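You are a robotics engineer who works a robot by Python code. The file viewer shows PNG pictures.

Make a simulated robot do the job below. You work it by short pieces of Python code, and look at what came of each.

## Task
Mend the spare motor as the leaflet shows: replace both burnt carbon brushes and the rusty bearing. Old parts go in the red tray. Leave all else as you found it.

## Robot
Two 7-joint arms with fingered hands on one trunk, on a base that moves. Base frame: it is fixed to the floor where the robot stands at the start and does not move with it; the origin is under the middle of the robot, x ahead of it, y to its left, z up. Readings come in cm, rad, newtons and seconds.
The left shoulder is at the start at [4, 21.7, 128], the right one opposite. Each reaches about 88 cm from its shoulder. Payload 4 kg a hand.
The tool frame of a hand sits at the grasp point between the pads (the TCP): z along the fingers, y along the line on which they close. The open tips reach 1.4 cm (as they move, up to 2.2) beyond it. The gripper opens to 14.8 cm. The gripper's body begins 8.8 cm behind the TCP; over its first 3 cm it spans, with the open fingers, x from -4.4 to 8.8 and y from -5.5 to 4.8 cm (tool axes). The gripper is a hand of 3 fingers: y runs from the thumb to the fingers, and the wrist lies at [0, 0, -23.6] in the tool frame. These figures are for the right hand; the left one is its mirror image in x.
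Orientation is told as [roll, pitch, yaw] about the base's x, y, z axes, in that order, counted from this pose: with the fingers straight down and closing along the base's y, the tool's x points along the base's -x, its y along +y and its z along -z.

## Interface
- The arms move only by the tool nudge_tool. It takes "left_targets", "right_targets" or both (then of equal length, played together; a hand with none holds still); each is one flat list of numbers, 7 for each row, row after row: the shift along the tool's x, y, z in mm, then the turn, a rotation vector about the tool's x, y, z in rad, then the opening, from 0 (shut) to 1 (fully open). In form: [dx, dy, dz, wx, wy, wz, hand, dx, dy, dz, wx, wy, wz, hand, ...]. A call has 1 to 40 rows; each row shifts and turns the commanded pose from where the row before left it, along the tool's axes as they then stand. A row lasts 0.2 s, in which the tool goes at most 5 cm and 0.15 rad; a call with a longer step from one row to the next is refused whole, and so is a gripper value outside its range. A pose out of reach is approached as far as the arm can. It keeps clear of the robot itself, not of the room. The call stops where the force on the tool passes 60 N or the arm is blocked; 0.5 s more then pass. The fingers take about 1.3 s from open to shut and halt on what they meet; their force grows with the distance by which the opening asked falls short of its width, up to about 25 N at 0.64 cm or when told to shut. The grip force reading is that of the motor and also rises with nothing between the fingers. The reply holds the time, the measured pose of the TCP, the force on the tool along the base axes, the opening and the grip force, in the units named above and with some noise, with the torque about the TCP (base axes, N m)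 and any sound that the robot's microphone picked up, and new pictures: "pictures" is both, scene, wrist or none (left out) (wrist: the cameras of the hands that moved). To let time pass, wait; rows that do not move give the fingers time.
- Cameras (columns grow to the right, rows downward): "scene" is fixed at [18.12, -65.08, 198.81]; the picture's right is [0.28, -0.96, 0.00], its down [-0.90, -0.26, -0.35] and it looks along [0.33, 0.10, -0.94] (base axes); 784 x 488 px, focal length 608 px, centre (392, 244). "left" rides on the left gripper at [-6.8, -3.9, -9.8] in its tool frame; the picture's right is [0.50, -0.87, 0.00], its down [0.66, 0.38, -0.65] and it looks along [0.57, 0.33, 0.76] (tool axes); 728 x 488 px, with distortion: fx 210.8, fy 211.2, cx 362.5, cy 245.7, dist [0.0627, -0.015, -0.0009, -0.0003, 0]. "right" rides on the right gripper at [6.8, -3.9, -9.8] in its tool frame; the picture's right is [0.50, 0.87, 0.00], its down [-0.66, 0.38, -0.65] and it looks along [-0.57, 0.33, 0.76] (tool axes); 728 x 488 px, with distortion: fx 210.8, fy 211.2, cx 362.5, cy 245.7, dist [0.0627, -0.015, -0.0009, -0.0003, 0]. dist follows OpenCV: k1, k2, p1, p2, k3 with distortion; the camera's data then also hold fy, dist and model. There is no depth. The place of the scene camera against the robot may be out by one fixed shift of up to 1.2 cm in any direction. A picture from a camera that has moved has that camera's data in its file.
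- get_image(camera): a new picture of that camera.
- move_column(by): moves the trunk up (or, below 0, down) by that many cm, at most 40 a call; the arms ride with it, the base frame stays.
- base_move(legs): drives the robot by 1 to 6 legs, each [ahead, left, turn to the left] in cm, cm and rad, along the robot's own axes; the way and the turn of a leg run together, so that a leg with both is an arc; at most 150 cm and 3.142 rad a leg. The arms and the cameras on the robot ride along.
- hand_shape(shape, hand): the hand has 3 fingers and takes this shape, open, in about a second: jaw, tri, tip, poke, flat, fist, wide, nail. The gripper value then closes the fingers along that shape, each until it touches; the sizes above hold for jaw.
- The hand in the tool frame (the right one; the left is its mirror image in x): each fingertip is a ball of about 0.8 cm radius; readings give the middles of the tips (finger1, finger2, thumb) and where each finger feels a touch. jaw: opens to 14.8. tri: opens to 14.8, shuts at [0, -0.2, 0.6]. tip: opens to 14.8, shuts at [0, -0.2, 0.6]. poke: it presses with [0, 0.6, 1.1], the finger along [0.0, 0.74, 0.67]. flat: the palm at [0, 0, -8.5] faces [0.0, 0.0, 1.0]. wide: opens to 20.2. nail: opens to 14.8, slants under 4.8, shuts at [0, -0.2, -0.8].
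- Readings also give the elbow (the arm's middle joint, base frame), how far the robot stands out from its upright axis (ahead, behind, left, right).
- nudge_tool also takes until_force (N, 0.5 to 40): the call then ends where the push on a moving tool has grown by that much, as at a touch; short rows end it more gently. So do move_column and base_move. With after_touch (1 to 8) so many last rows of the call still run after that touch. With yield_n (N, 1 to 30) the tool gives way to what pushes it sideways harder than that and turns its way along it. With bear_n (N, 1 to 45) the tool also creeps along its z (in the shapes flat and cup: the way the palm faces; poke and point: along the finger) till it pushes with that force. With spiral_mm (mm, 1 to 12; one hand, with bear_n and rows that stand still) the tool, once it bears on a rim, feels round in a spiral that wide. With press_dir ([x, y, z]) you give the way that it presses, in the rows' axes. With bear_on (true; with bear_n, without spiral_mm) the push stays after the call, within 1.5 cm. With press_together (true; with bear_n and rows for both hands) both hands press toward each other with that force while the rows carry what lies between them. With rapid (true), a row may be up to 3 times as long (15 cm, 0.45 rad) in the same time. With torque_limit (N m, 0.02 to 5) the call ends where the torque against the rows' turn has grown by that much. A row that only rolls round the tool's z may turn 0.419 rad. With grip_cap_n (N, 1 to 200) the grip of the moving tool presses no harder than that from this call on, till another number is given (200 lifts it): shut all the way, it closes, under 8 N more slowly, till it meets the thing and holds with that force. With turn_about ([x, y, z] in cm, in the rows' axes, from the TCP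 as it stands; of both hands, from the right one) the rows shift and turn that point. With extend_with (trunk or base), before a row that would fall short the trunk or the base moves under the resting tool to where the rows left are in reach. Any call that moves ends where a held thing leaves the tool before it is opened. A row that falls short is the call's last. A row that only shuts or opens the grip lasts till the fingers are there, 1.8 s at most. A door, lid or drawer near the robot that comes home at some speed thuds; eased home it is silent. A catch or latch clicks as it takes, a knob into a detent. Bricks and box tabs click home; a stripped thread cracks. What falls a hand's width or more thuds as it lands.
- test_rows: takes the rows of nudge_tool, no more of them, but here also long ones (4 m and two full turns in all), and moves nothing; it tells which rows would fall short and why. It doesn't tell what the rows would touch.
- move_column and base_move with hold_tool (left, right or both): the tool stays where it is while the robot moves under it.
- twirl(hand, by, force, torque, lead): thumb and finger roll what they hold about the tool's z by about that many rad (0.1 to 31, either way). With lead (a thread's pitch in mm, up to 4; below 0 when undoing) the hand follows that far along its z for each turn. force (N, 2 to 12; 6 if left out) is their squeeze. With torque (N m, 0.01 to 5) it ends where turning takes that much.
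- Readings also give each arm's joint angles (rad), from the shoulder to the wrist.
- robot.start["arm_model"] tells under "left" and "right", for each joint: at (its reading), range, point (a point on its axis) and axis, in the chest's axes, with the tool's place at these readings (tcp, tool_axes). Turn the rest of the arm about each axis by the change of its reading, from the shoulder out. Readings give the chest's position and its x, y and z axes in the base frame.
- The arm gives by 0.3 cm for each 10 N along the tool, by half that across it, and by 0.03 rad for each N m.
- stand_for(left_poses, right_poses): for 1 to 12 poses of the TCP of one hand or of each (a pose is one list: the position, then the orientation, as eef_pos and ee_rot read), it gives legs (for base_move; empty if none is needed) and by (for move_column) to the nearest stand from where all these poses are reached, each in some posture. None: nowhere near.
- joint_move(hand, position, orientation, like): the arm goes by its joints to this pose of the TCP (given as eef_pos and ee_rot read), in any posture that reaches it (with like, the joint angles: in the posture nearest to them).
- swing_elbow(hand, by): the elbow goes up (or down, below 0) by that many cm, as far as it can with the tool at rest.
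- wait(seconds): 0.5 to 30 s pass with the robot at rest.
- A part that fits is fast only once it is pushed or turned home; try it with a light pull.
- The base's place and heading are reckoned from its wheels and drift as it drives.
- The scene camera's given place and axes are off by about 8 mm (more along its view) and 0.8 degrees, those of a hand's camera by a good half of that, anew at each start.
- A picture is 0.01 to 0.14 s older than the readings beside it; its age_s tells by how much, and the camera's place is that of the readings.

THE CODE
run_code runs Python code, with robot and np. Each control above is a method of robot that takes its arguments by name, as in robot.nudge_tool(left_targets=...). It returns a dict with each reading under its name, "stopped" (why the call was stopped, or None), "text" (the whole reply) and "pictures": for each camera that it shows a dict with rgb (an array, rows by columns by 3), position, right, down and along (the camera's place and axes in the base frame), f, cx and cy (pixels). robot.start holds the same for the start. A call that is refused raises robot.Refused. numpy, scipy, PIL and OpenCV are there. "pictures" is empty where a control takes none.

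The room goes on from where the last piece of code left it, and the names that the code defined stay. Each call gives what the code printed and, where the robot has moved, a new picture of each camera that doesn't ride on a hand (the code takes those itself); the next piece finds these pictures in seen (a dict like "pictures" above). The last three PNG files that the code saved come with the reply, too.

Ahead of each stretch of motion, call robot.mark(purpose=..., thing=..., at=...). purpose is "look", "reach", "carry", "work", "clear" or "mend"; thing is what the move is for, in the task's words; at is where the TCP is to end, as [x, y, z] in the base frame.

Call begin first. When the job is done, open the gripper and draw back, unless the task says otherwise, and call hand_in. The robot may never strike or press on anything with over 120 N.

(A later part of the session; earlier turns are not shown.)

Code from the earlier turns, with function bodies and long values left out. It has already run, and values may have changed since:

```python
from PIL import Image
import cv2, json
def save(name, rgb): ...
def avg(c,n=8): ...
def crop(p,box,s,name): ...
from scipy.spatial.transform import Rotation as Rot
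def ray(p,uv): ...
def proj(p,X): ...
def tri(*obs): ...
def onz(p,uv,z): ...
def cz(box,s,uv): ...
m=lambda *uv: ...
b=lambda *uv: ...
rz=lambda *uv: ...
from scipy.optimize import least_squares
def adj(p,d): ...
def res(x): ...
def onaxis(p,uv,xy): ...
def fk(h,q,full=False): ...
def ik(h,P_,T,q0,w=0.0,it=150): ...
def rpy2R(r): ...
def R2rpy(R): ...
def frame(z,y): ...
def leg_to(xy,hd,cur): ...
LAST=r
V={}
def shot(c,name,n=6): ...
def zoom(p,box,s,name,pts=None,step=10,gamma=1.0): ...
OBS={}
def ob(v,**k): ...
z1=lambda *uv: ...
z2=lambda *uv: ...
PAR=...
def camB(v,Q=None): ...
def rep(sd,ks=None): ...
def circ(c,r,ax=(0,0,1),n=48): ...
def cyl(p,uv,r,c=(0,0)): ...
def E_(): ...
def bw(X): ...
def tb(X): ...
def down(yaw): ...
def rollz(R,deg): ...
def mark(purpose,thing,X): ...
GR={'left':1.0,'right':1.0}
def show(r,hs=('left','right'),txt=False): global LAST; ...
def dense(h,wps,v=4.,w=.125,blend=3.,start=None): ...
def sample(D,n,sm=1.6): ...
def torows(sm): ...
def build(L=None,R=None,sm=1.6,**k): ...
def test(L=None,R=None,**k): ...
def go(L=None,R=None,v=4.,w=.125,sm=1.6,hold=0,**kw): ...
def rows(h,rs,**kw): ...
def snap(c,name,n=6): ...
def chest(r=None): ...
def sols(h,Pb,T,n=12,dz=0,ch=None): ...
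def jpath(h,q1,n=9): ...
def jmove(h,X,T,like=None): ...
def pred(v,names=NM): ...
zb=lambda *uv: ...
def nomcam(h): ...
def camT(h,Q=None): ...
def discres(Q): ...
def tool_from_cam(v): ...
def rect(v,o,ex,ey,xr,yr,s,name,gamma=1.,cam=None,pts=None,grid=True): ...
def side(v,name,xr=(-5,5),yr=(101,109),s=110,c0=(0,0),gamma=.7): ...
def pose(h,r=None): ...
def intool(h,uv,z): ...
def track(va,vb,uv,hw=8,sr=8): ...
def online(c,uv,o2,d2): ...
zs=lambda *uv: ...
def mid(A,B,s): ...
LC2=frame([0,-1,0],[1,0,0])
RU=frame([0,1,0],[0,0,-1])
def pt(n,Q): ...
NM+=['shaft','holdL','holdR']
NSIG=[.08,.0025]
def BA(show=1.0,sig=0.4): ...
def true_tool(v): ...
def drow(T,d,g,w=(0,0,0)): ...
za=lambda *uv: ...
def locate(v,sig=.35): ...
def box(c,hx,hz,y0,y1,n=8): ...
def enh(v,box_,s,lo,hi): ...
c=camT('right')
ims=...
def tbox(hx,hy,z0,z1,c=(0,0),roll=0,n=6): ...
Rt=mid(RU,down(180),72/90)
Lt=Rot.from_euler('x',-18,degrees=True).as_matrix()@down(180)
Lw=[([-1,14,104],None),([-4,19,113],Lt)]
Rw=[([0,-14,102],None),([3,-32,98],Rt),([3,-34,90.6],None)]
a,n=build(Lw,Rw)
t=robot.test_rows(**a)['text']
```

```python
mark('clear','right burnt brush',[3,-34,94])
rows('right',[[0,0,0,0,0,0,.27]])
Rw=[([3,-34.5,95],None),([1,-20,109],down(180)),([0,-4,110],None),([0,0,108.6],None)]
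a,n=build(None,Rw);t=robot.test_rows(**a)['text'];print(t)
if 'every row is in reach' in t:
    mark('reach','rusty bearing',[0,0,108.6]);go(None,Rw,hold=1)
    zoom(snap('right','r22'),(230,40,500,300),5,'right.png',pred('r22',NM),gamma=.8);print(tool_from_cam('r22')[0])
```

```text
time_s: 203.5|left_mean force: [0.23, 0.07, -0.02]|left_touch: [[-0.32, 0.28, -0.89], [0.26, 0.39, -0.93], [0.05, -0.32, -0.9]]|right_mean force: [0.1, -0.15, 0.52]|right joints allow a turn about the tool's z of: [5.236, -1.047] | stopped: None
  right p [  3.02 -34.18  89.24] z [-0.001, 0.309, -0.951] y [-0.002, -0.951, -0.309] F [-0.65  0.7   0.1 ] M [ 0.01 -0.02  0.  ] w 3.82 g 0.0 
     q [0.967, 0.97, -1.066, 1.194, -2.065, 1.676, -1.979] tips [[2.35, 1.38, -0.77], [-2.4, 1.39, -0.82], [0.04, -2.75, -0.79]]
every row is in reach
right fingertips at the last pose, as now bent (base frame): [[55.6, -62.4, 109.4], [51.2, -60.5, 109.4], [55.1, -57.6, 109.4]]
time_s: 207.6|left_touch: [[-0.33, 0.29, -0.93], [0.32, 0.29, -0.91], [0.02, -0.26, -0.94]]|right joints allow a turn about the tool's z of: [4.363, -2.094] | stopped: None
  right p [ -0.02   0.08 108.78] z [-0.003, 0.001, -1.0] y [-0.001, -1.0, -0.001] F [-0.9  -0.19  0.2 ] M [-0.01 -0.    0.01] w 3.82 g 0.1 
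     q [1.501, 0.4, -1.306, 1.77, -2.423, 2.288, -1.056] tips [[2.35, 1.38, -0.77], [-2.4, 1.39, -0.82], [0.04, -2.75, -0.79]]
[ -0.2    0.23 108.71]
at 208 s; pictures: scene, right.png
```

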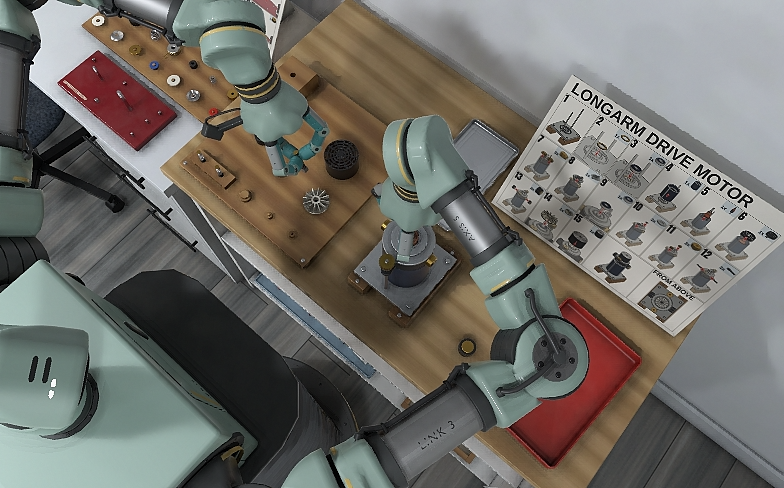

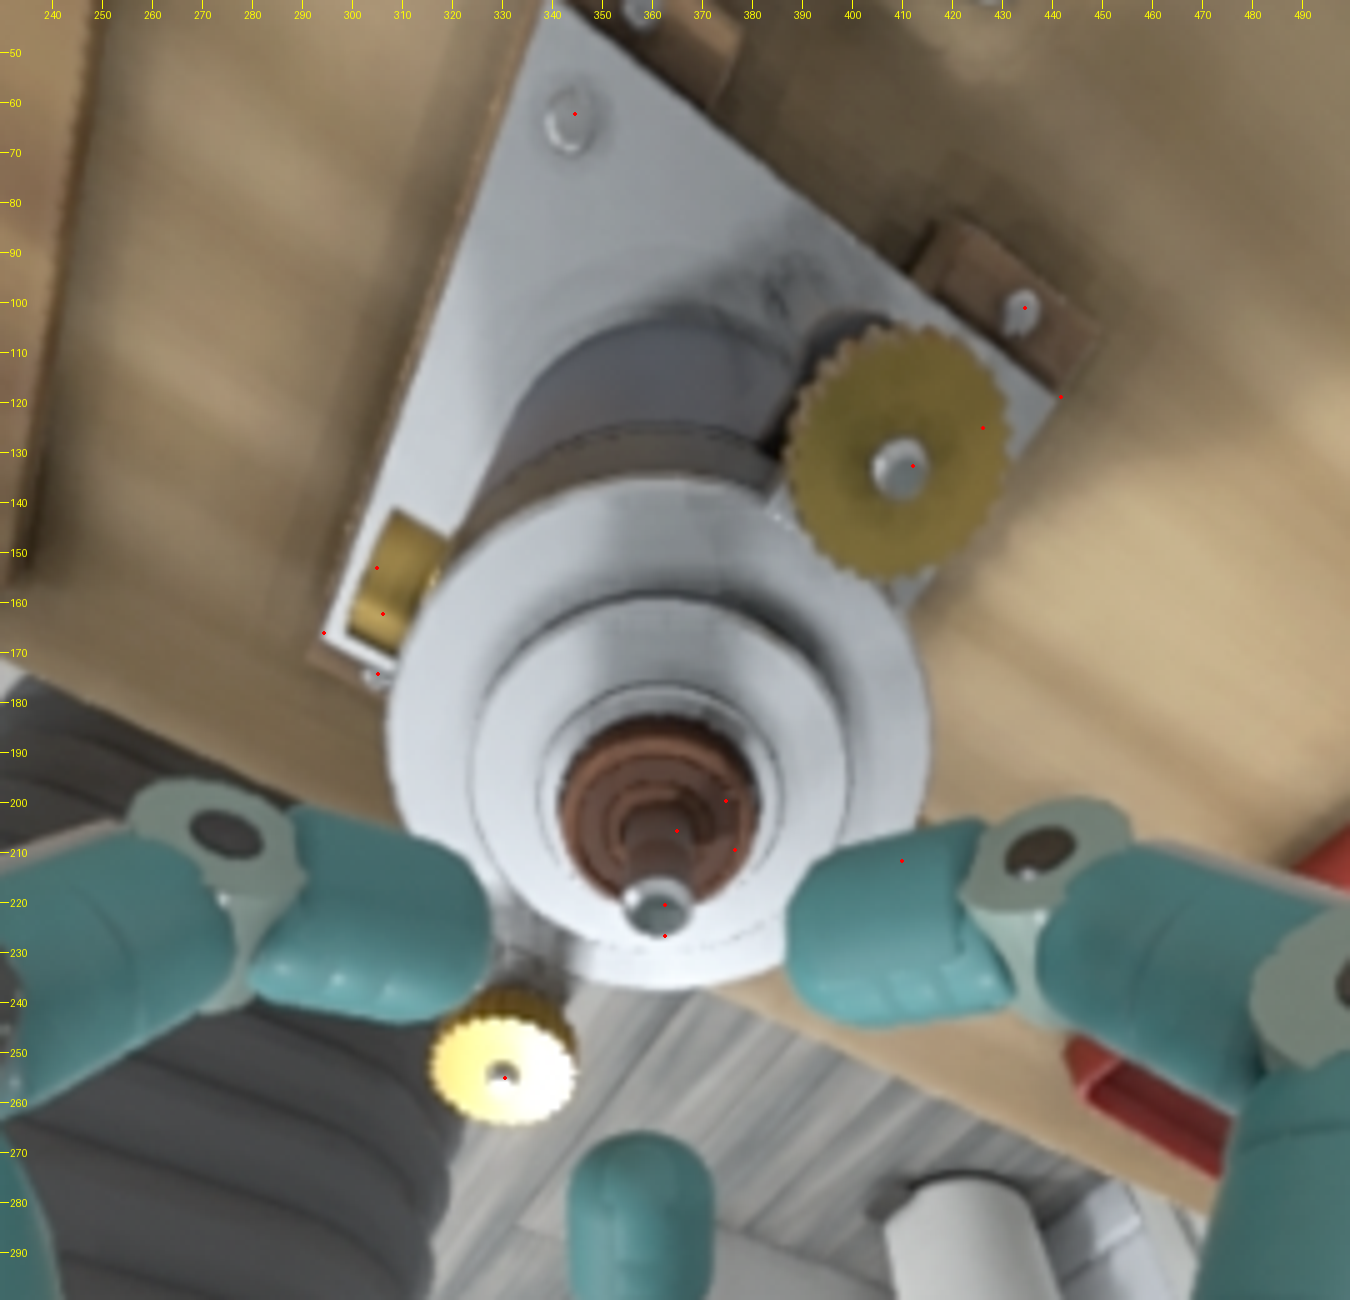

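```python
za=lambda *uv:cz((230,40),5,uv)
ob('r22',pBL=za(570,122),fBR=za(1022,312),cBR=za(1059,398),cFL=za(320,637),rodB=za(901,473),rodF=za(503,1080),shaft=za(657,913))
p,T=locate('r22')
print('bearing top',online(camB('r22'),za(659,818),[0,0,0],[0,0,1]))
d=np.array([0,0,104.75])-p
mark('reach','rusty bearing',[0,0,104.2])
r=rows('right',[drow(T,d*[.7,.7,.3],.215),drow(T,d*[.3,.3,.4],.215),drow(T,d*[0,0,.3],.215)]+[[0,0,1.5,0,0,0,.215]]*7,until_force=2.5)
print(pose('right')[0])
r=rows('right',[[0,0,-.4,0,0,0,.215],[0,0,0,0,0,0,0]],grip_cap_n=18)
zoom(snap('right','r23'),(290,160,430,290),7,'right.png',gamma=.8);print(tool_from_cam('r23')[0])
```

```text
r22 n [ 0.09 -0.12 -0.02] [ 0.05  0.01 -0.15] res [ 0.1 -0.4 -0.2 -0.1 -0.4  0.5  0.4  0.1  0.3  0.1 -0.4  0.4  0.2 -0.4] tool [ -0.08   0.18 108.69]
bearing top (array([  0.  ,   0.  , 104.39]), np.float64(0.004644902677137109))
time_s: 211.2|right_touch: [-, -, [-0.01, -1.87, -0.22]]|right joints allow a turn about the tool's z of: [4.363, -2.269]|heard: thud|stopped in row 10 (left hand): the held thing left the tool; the commanded pose is now the measured one | stopped: stopped in row 10 (left hand): the held thing left the tool; the commanded pose is now the measured one
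  right p [  0.08  -0.25 104.04] z [-0.003, 0.003, -1.0] y [-0.001, -1.0, -0.003] F [-1.66  1.22  3.4 ] M [0.09 0.03 0.02] w 3.25 g 0.0 
     q [1.412, 0.415, -1.335, 1.775, -2.459, 2.201, -1.026] tips [[2.11, 1.22, -0.75], [-2.02, 1.26, -0.83], [-0.01, -2.31, -0.86]]
[  0.03  -0.04 104.02]
time_s: 212.9|right_touch: [[1.21, 0.59, -0.35], [-1.41, 0.74, -0.12], [-0.03, -1.56, -0.1]]|right joints allow a turn about the tool's z of: [4.363, -2.269] | stopped: None
  right p [  0.08  -0.32 104.1 ] z [-0.003, 0.001, -1.0] y [-0.001, -1.0, -0.001] F [0.06 1.56 4.8 ] M [ 0.    0.02 -0.02] w 2.39 g 17.9 
     q [1.415, 0.415, -1.335, 1.773, -2.457, 2.203, -1.028] tips [[1.53, 0.89, -0.92], [-1.69, 0.85, -0.93], [-0.08, -2.01, -0.94]]
[  0.03  -0.18 104.16]
at 213 s; pictures: scene, right.png
```

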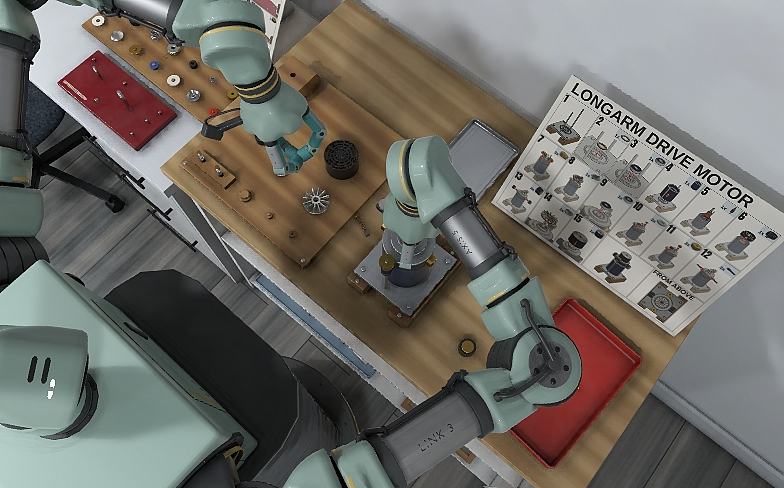

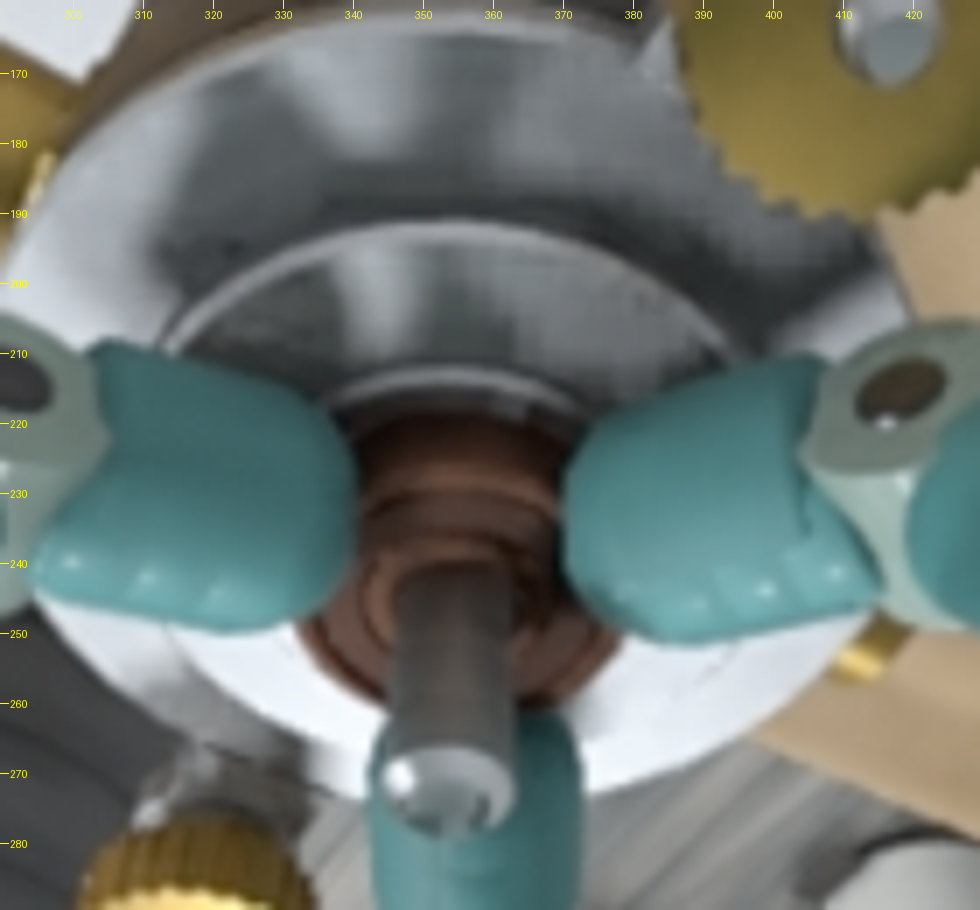

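```python
print('\n'.join(l for l in LAST['text'].split('\n') if l.startswith('left')))
zoom(snap('left','l21'),(280,60,500,280),5,'left.png',gamma=.8);print(tool_from_cam('l21')[0],tool_from_cam('l20')[0])
zoom(snap('scene','s11'),(330,195,400,255),14,'a.png')
```

```text
left_eef_pos: [58.31, -41.15, 113.18]
left_ee_rot: [0.316, 0.002, 2.717]
left_contact_force: [0.2, 0.0, -0.2]
left_moment: [0.03, 0.01, -0.04]
left_gripper_width: 0.0
left_grasp_force: 6.2
left_shape: nail
left_fingertips: [[-0.44, 0.3, -0.91], [0.52, 0.39, -0.88], [-0.01, -0.42, -0.79]]
left_joint angles: [2.049, 0.71, -1.941, 2.016, -1.508, 1.281, 2.398]
left_elbow: [59.46, -6.65, 140.04]
[ -4.12  19.11 113.13] [ -4.17  18.98 113.08]
at 213 s; pictures: left.png, a.png
```

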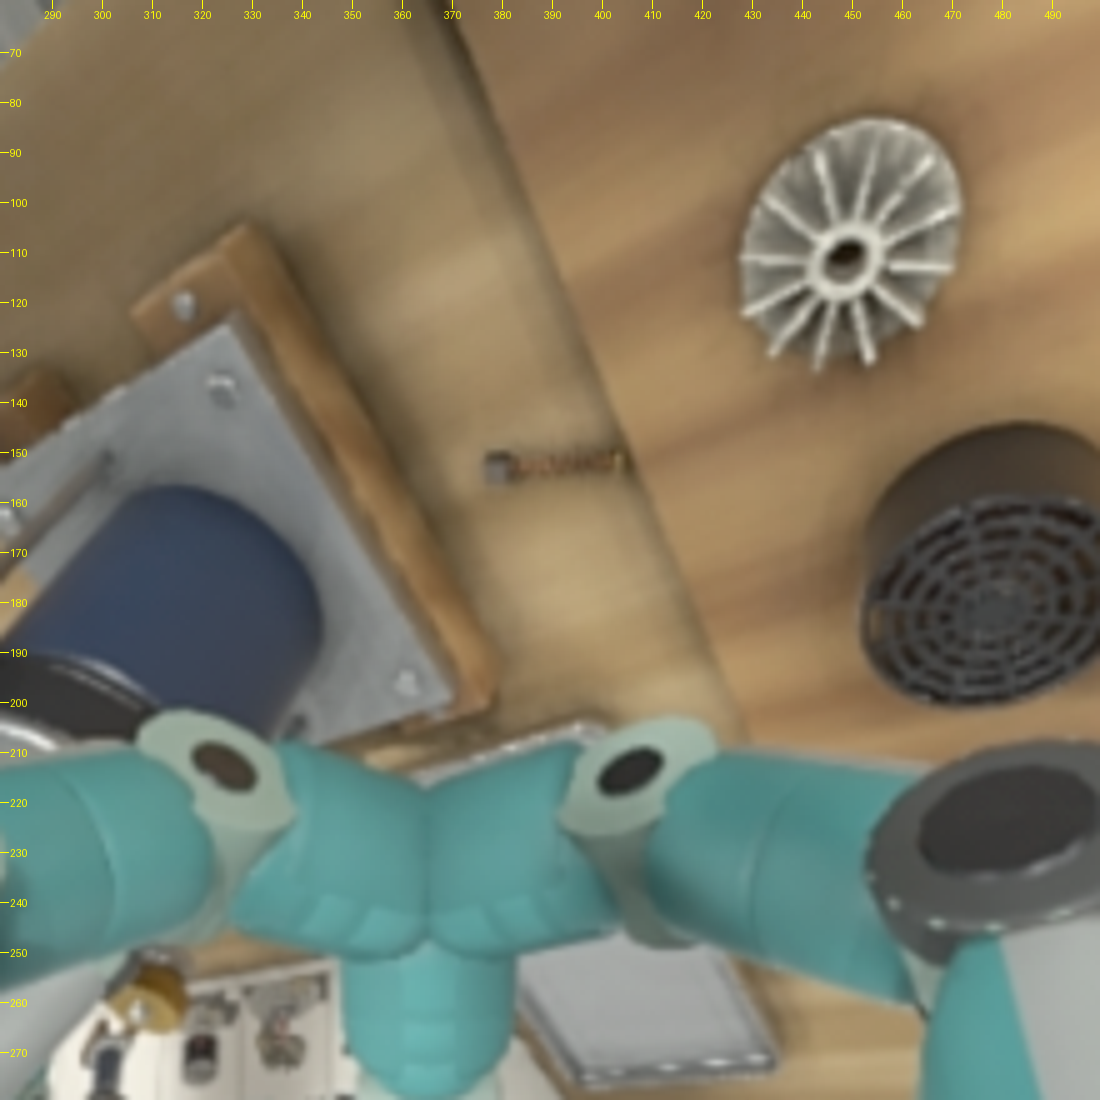

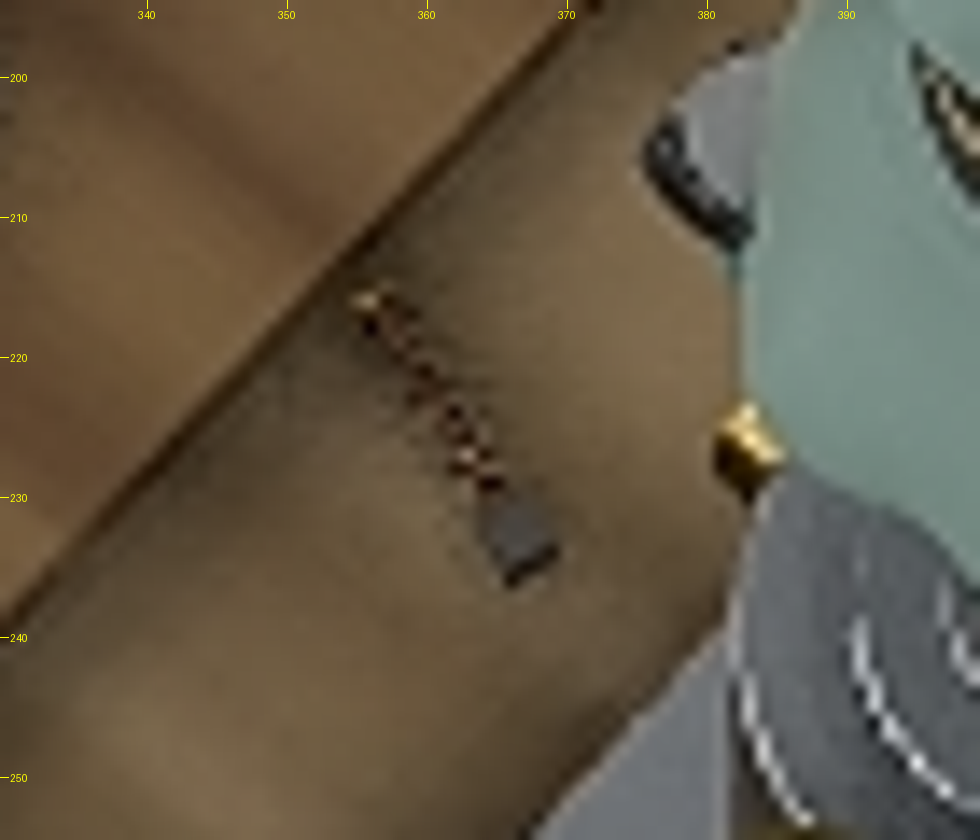

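```python
zs=lambda *uv:cz((330,195),14,uv);za=lambda *uv:cz((280,60),5,uv)
ob('l21',pFL=za(222,388),fFL=za(184,304),pBL=za(406,683),cFL=za(232,315));locate('l21')
print('carbon',tri((camB('s11'),zs(518,540)),(camB('l21'),za(498,467))),'term',tri((camB('s11'),zs(372,300)),(camB('l21'),za(620,460))))
print(onz(camB('s11'),zs(518,540),86.5),onz(camB('s11'),zs(372,300),86.45),onz(camB('l21'),za(498,467),86.5),onz(camB('l21'),za(620,460),86.45))
T=pose('right')[1]
mark('work','rusty bearing',[0,0,108.3])
r=rows('right',[drow(T,[0,.06,.2],0)]*2+[drow(T,[0,0,.3],0)]*2+[drow(T,[0,0,.5],0)]*6,until_force=25)
zoom(snap('right','r24'),(290,140,430,290),7,'right.png',gamma=.8);print(tool_from_cam('r24')[0])
```

```text
l21 n [ 0.07 -0.05 -0.  ] [-0.03 -0.06  0.19] res [ 0.5 -0.4  0.2 -0.4  0.5 -0.4 -1.   1.2] tool [ -4.    19.11 113.13]
carbon (array([ 1.25, 10.5 , 86.44]), [0.01, 0.01]) term (array([ 2.65, 14.38, 86.54]), [0.0, 0.0])
[ 1.24 10.48 86.5 ] [ 2.67 14.41 86.45] [ 1.22 10.52 86.5 ] [ 2.68 14.35 86.45]
time_s: 215.5|right_touch: [[1.23, 0.6, -0.19], [-1.34, 0.65, -0.13], [-0.08, -1.61, -0.09]]|right joints allow a turn about the tool's z of: [4.363, -2.094] | stopped: None
  right p [  0.12  -0.11 107.91] z [-0.003, 0.001, -1.0] y [-0.001, -1.0, -0.001] F [-0.17  0.36  0.4 ] M [-0.02 -0.01  0.  ] w 2.3 g 17.8 
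     q [1.496, 0.408, -1.328, 1.766, -2.405, 2.248, -1.04] tips [[1.53, 0.89, -0.92], [-1.57, 0.83, -0.8], [-0.08, -2.01, -0.94]]
[  0.02   0.04 107.87]
at 215 s; pictures: scene, right.png
```

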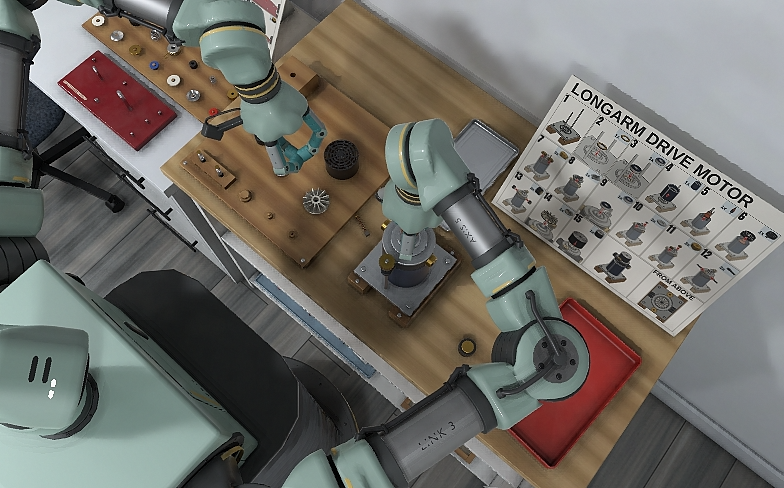

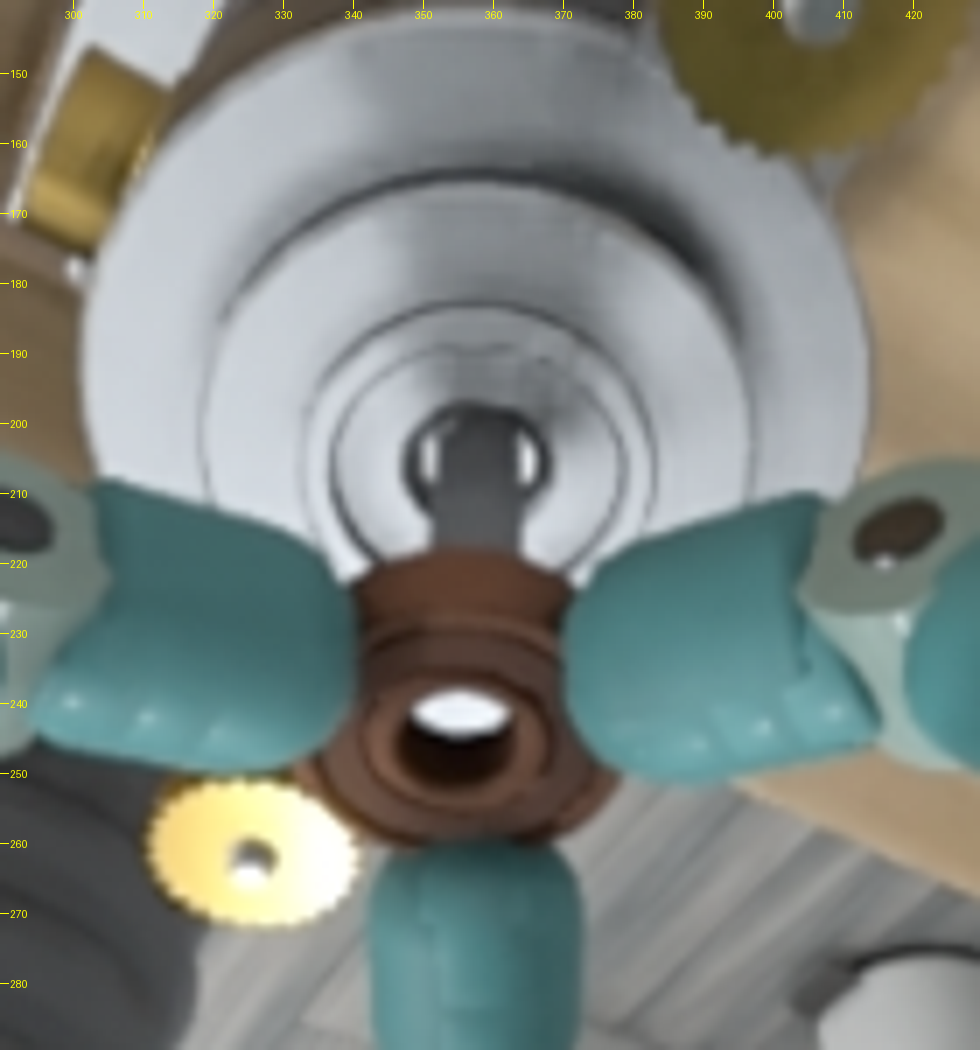

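```python
Rw=[([0,-4,110],None),([-2,-24,106],down(180)),([-4,-33,96],None),([-4,-33.5,88.0],None)]
a,n=build(None,Rw);t=robot.test_rows(**a)['text'];print(t)
if 'every row is in reach' in t:
    mark('carry','rusty bearing',[-4,-33.5,86.8]);go(None,Rw)
    r=rows('right',[[0,0,2.5,0,0,0,0]]*8,until_force=2)
    zoom(snap('right','r25'),(150,60,578,360),2.5,'right.png',gamma=.9);print(tool_from_cam('r25')[0])
rect('s7',[0.11,7.9,101.56],[0,1,0],[1,0,0],(-2,27),(-9,9),45,'a.png')
```

```text
every row is in reach
right fingertips at the last pose, as now bent (base frame): [[37.6, -90.6, 88.9], [34.7, -89.2, 88.8], [37.3, -87.3, 88.9]]
time_s: 219.5|right_touch: [[1.35, 0.55, -0.21], [-1.27, 0.65, -0.06], [-0.14, -1.61, -0.02]]|right joints allow a turn about the tool's z of: [4.887, -1.571] | stopped: None
  right p [ -3.84 -33.82  88.09] z [-0.003, 0.003, -1.0] y [-0.001, -1.0, -0.003] F [ 0.7  -0.34  0.  ] M [-0.02  0.02  0.02] w 2.3 g 18.0 
     q [1.038, 1.134, -1.339, 1.709, -2.307, 1.614, -1.485] tips [[1.53, 0.89, -0.92], [-1.57, 0.83, -0.8], [-0.08, -2.01, -0.94]]
time_s: 221.5|right_touch: [[1.32, 0.54, -0.23], [-1.3, 0.63, -0.06], [-0.1, -1.57, -0.09]]|right joints allow a turn about the tool's z of: [4.887, -1.571]|stopped in row 8 (right hand): the force on the tool changed by as much as was asked; the commanded pose now lies on the row's line, as far along as the tool got | stopped: stopped in row 8 (right hand): the force on the tool changed by as much as was asked; the commanded pose now lies on the row's line, as far along as the tool got
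  right p [ -3.83 -33.65  86.58] z [-0.003, 0.003, -1.0] y [-0.001, -1.0, -0.003] F [-0.15  0.81 -0.6 ] M [-0.04 -0.04 -0.01] w 2.27 g 18.1 
     q [1.014, 1.119, -1.34, 1.688, -2.311, 1.585, -1.475] tips [[1.61, 0.82, -0.9], [-1.57, 0.83, -0.8], [0.06, -1.98, -0.79]]
[ -3.87 -33.53  86.67]
at 222 s; pictures: scene, right.png, a.png
```

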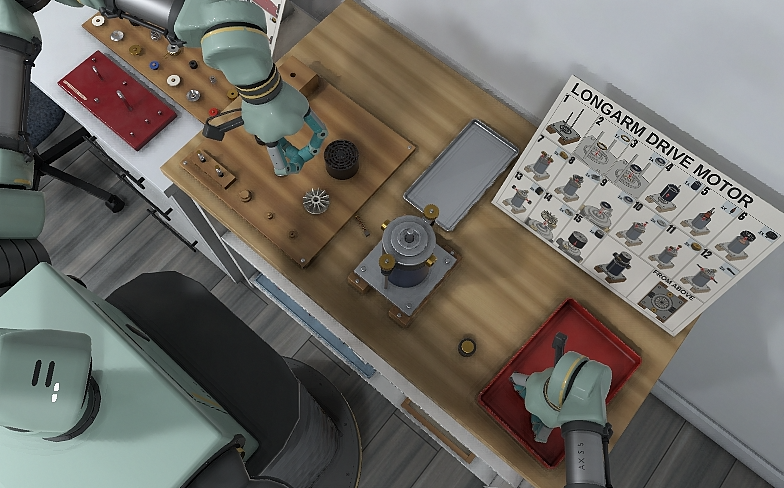

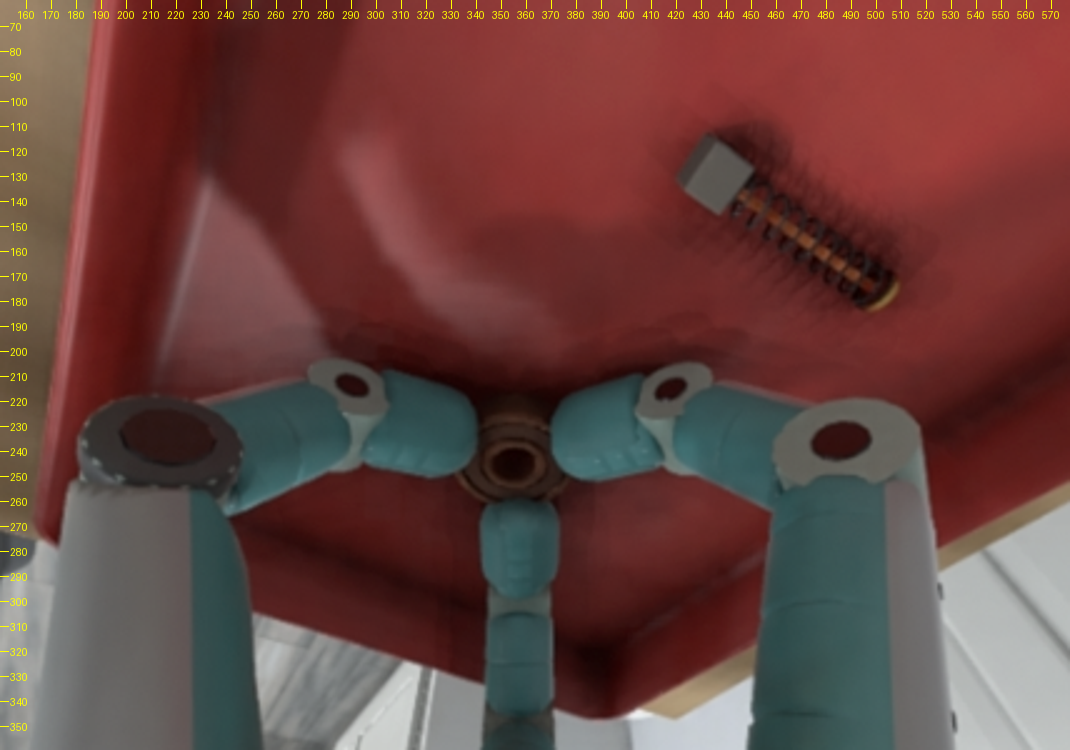

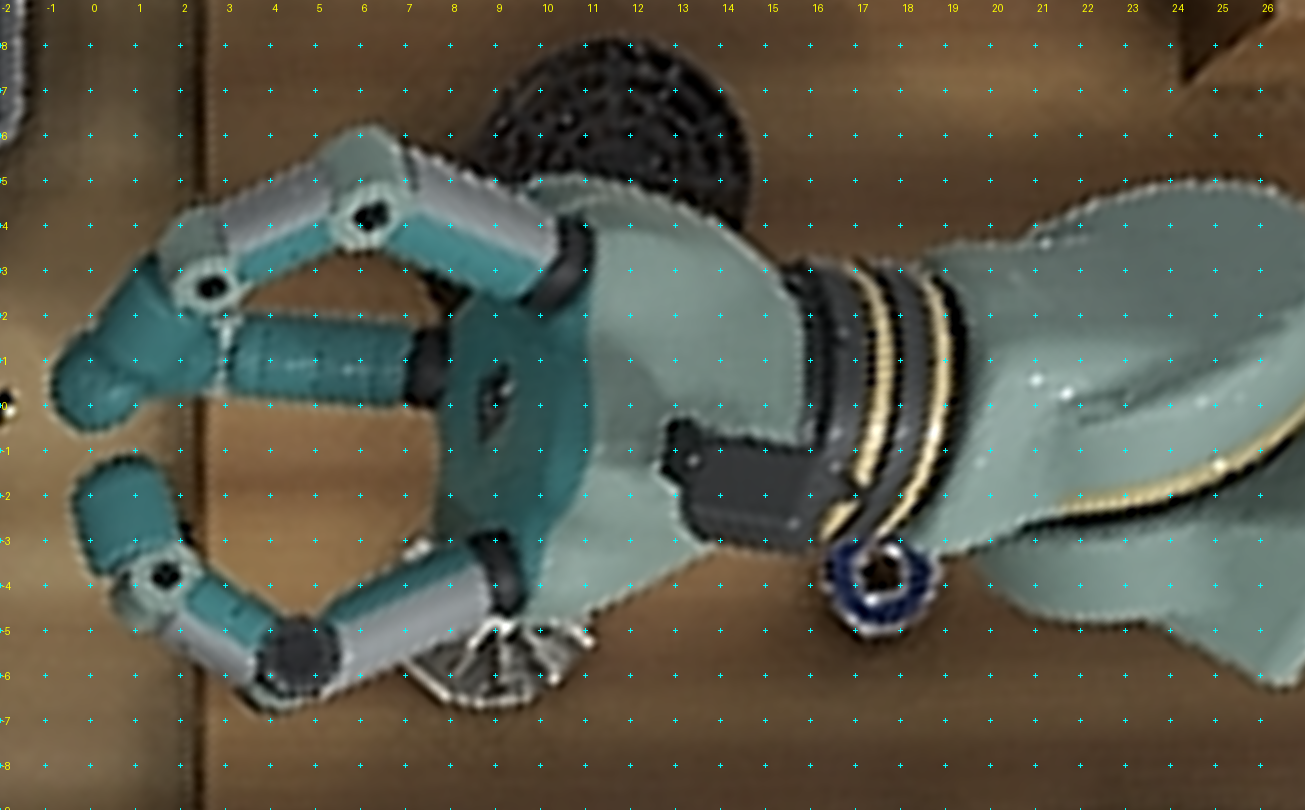

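```python
rect('s4',[0.07,-7.15,101.7],[0,-1,0],[1,0,0],(-3,16),(-3,8),70,'a.png')
rect('s11',[0,0,86.3],[0,-1,0],[1,0,0],(-18,-4),(-6,8),70,'b.png')
```

```text
at 222 s; pictures: a.png, b.png
```

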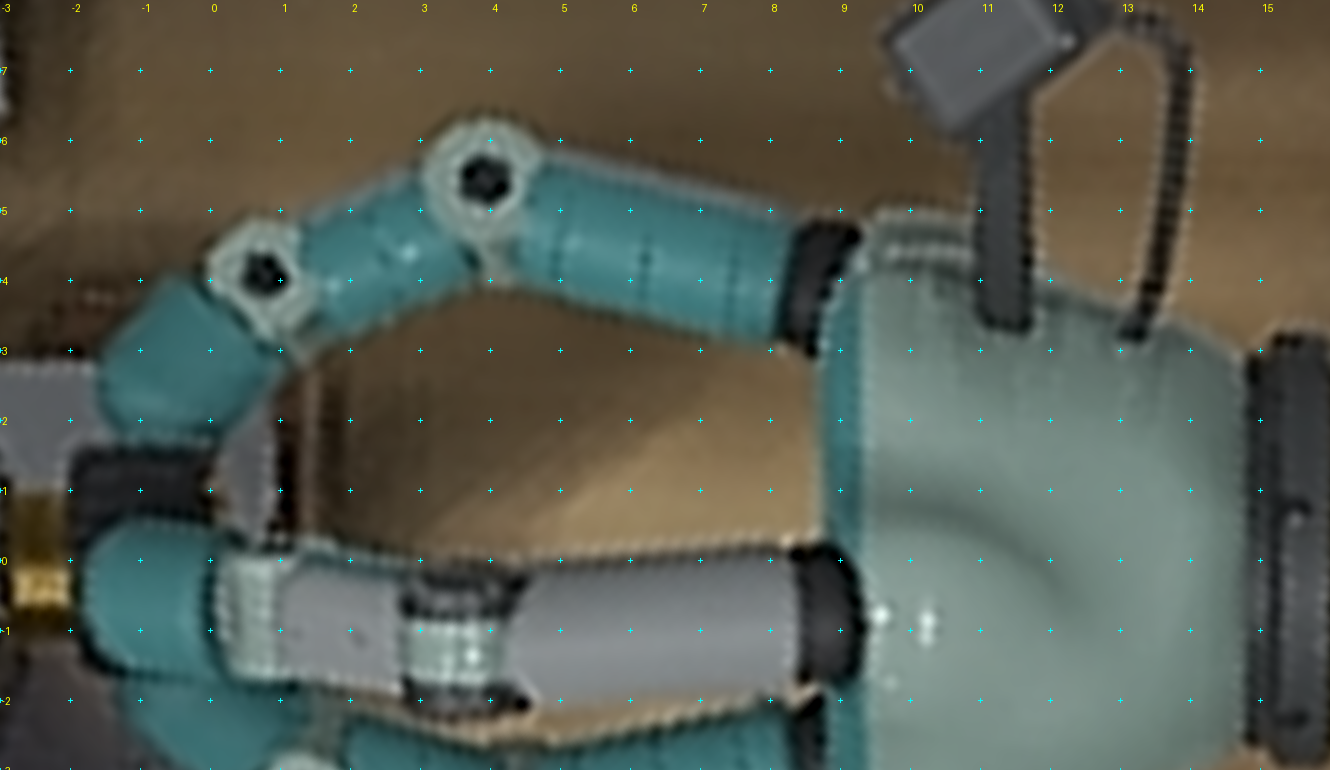

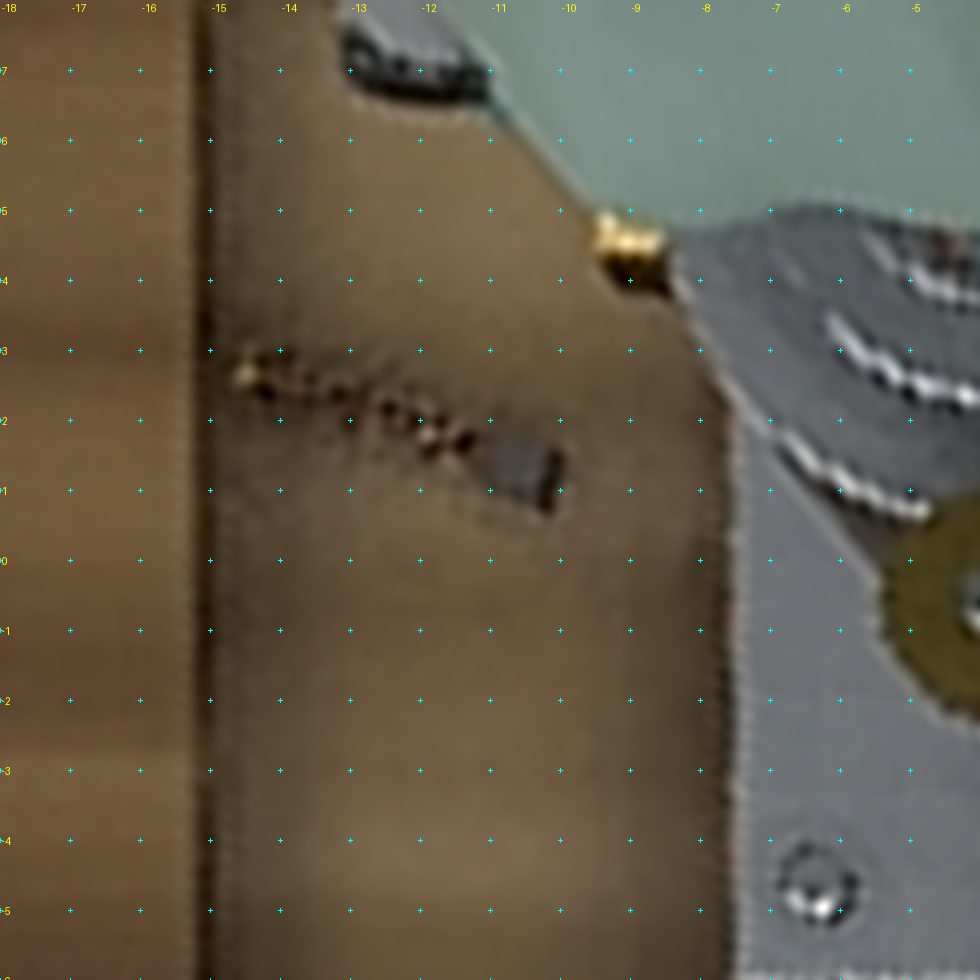

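```python
mark('clear','rusty bearing',[-3.8,-33.5,97])
rows('right',[[0,0,0,0,0,0,.24]],grip_cap_n=200)
GR['left']=0.
Rw=[([-3.8,-33.5,94],None),([-3,-22,111],down(185)),([0,0,113],down(190))]
Lw=[([0.2,31.85,97],down(180),.27),([0.2,31.85,92.5],None)]
a,n=build(Lw,Rw);t=robot.test_rows(**a)['text'];print(t)
a,n=build(None,Rw+[([1,13,111],None),([1,12,100],None),([.94,11.25,87.5],None)]);t2=robot.test_rows(**a)['text'];print(t2)
if 'every row is in reach' in t and 'every row is in reach' in t2:
    mark('mend','fallen burnt brush',[0,0,113]);go(Lw,Rw)
    show(robot.hand_shape(shape='tip',hand='right'),['right']);GR['right']=1.
    zoom(snap('left','l22'),(200,60,530,330),4,'left.png',pred('l22',NM),gamma=.9);print(tool_from_cam('l22')[0])
    zoom(snap('right','r26'),(100,0,630,330),2.5,'right.png',pred('r26',NM),gamma=.9);print(tool_from_cam('r26')[0])
```

```text
time_s: 222.8|left_mean force: [-0.13, -0.16, -0.19]|right_mean force: [0.1, 0.04, 0.06]|right joints allow a turn about the tool's z of: [4.887, -1.571] | stopped: None
  right p [ -3.92 -33.62  86.81] z [-0.003, 0.003, -1.0] y [-0.001, -1.0, -0.003] F [ 0.61 -0.38  0.  ] M [-0.01 -0.02  0.02] w 3.53 g 0.1 
     q [1.014, 1.121, -1.34, 1.691, -2.311, 1.583, -1.475] tips [[2.19, 1.28, -0.79], [-2.24, 1.32, -0.84], [0.03, -2.53, -0.72]]
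every row is in reach
left fingertips at the last pose, as now bent (base frame): [[67.0, -31.4, 93.4], [67.9, -31.8, 93.3], [67.7, -30.8, 93.3]]
right fingertips at the last pose, as now bent (base frame): [[55.7, -62.0, 113.7], [51.4, -60.9, 113.7], [54.5, -57.6, 113.7]]
every row is in reach
right fingertips at the last pose, as now bent (base frame): [[61.2, -52.1, 88.2], [57.0, -51.0, 88.2], [60.1, -47.8, 88.2]]
time_s: 227.1|left joints allow a turn about the tool's z of: [5.236, -0.698]|right joints allow a turn about the tool's z of: [4.538, -1.92] | stopped: None
  left p [ 0.12 31.83 92.4 ] z [0.002, -0.002, -1.0] y [0.0, -1.0, 0.002] F [0.59 0.16 0.4 ] M [-0.04 -0.02 -0.03] w 3.9 g 0.0 
     q [1.709, 0.707, -2.204, 1.801, -1.922, 1.192, 2.323] tips [[-2.39, 1.39, -0.79], [2.44, 1.38, -0.85], [0.07, -2.87, -0.82]]
  right p [ -0.1   -0.16 112.96] z [0.004, -0.002, -1.0] y [0.172, -0.985, 0.003] F [0.76 0.02 1.3 ] M [-0.01  0.02  0.02] w 3.57 g 0.0 
     q [1.585, 0.405, -1.325, 1.761, -2.351, 2.29, -1.225] tips [[2.19, 1.28, -0.79], [-2.24, 1.32, -0.84], [0.03, -2.53, -0.72]]
time_s: 228.0 | stopped: None
  right p [ -0.11  -0.17 112.95] z [0.002, -0.003, -1.0] y [0.172, -0.985, 0.003] F [ 0.57 -0.29  0.6 ] M [ 0.01 -0.02 -0.02] w 14.42 g 0.2 
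     q [1.585, 0.405, -1.325, 1.761, -2.351, 2.29, -1.225] tips [[6.9, 4.03, 0.7], [-6.95, 3.96, 0.57], [-0.04, -8.09, 0.76]]
[ 0.23 31.93 92.53]
[ -0.29  -0.04 113.04]
at 228 s; pictures: scene, left.png, right.png
```

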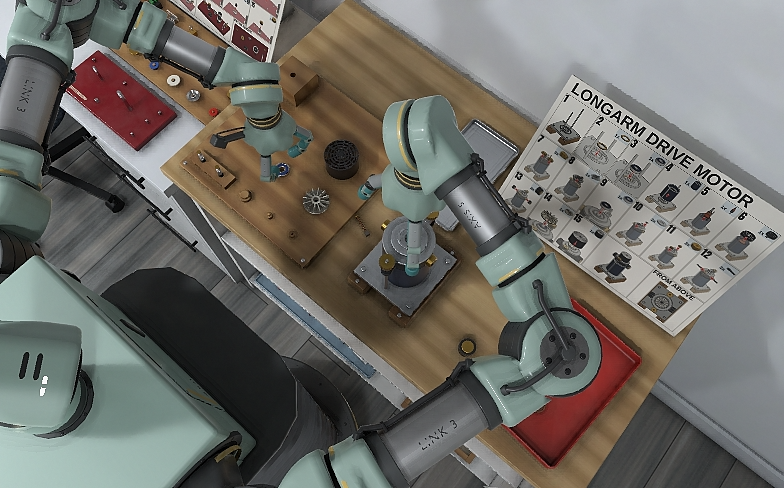

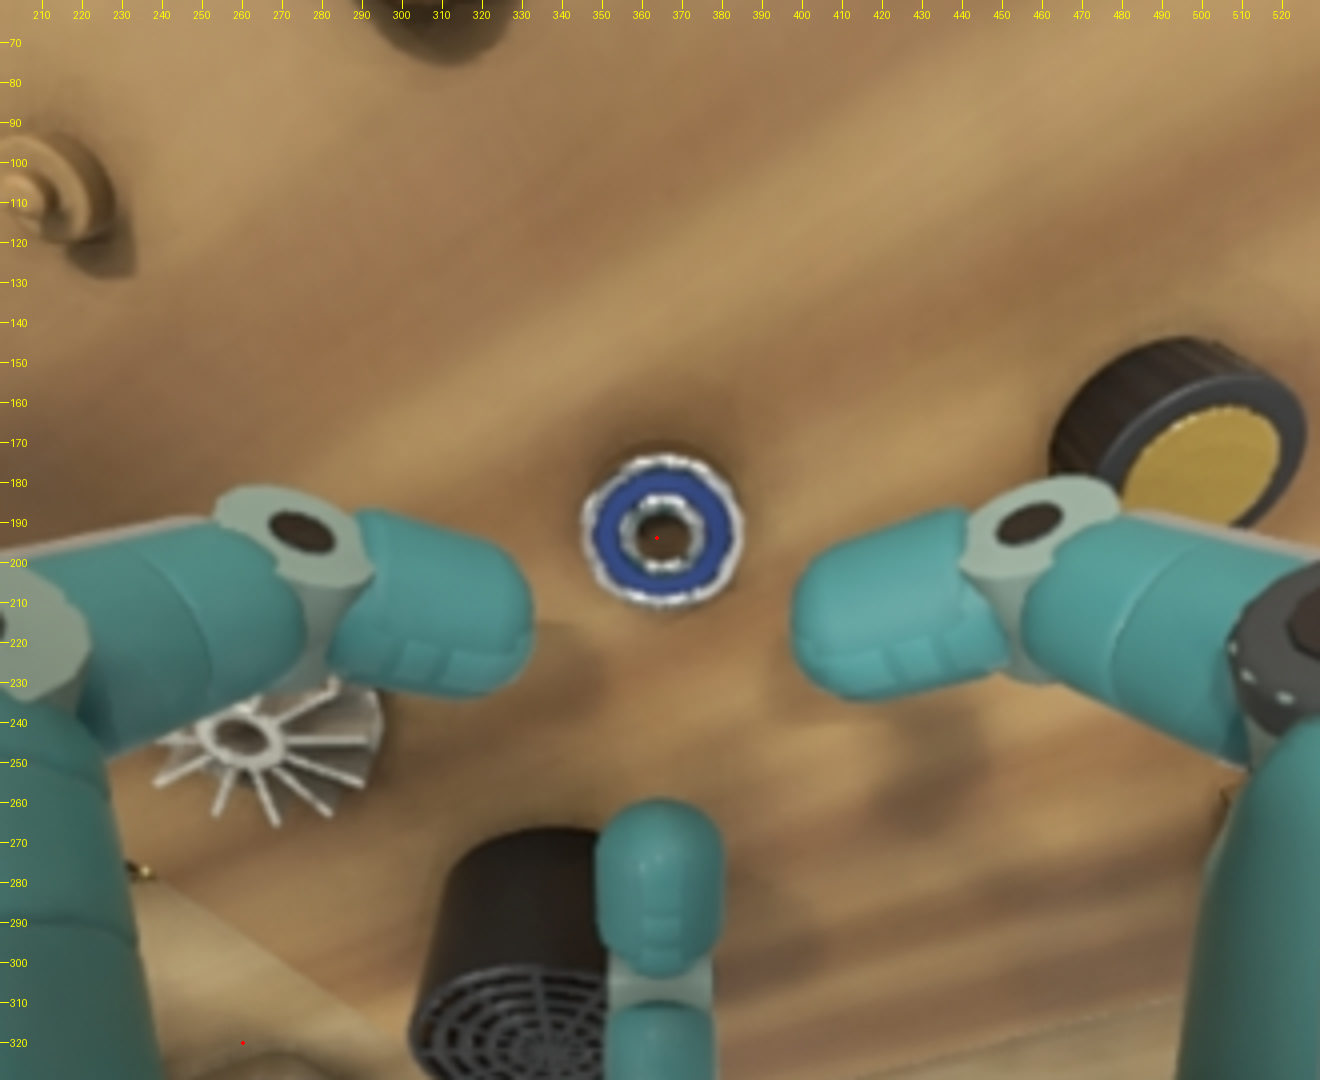

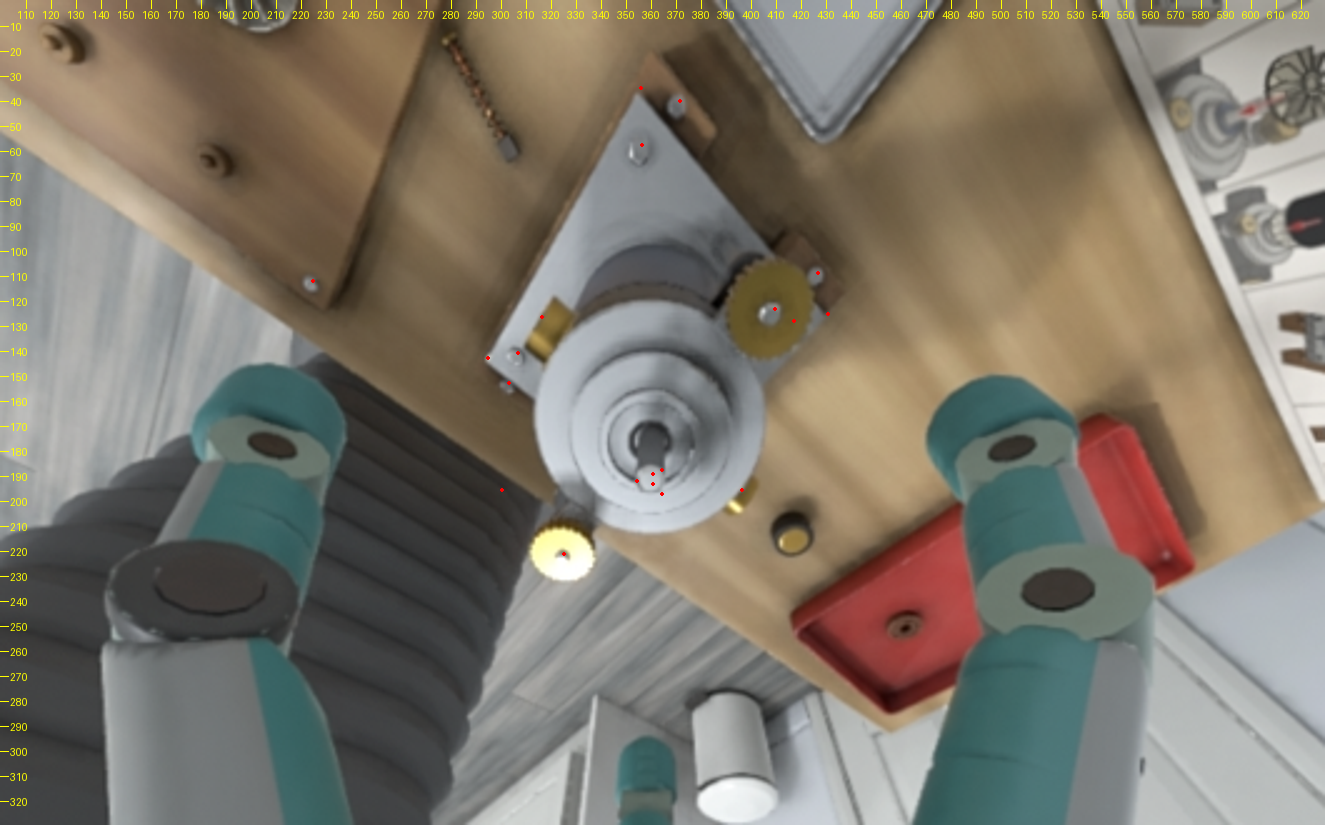

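```python
za=lambda *uv:cz((100,0),2.5,uv)
ob('r26',pBL=za(639,151),fBL=za(677,106),fBR=za(816,276),pFL=za(516,356),bFR=za(311,284),cFL=za(486,360),cBL=za(638,92),rodB=za(769,314),shaft=za(651,478));locate('r26')
mark('mend','fallen burnt brush',[.94,11.3,90.5])
go(None,[([1,13.3,111],None,.155,2.),([1,13,100],None,None,3.),([.94,11.3,90.5],None,None,2.5)],hold=1)
zoom(snap('right','r27'),(200,80,530,330),4,'right.png',pred('r27',NM),gamma=.8);print(tool_from_cam('r27')[0])
rect('r27',[0,0,86.45],[0,-1,0],[1,0,0],(-17,-5),(-3,7),80,'a.png',.8)
```

```text
r26 n [ 0.14 -0.05  0.01] [-0.06 -0.07  0.02] res [ 0.1 -0.5  0.  -0.2 -0.5  0.2  0.   0.   0.2  0.1  0.   0.1 -0.1  0.2  0.8  0.  -0.6 -0.2] tool [ -0.13  -0.03 113.04]
time_s: 231.9|right joints allow a turn about the tool's z of: [4.189, -2.269] | stopped: None
  right p [ 0.99 11.33 90.18] z [0.003, -0.005, -1.0] y [0.172, -0.985, 0.005] F [ 0.23  0.22 -0.7 ] M [-0.    0.01  0.02] w 2.24 g 0.1 
     q [1.237, 0.101, -1.525, 1.421, -2.498, 1.857, -1.026] tips [[1.72, 0.98, 0.56], [-1.7, 0.91, 0.62], [0.0, -2.02, 0.65]]
[ 1.07 11.42 90.22]
at 232 s; pictures: scene, right.png, a.png
```

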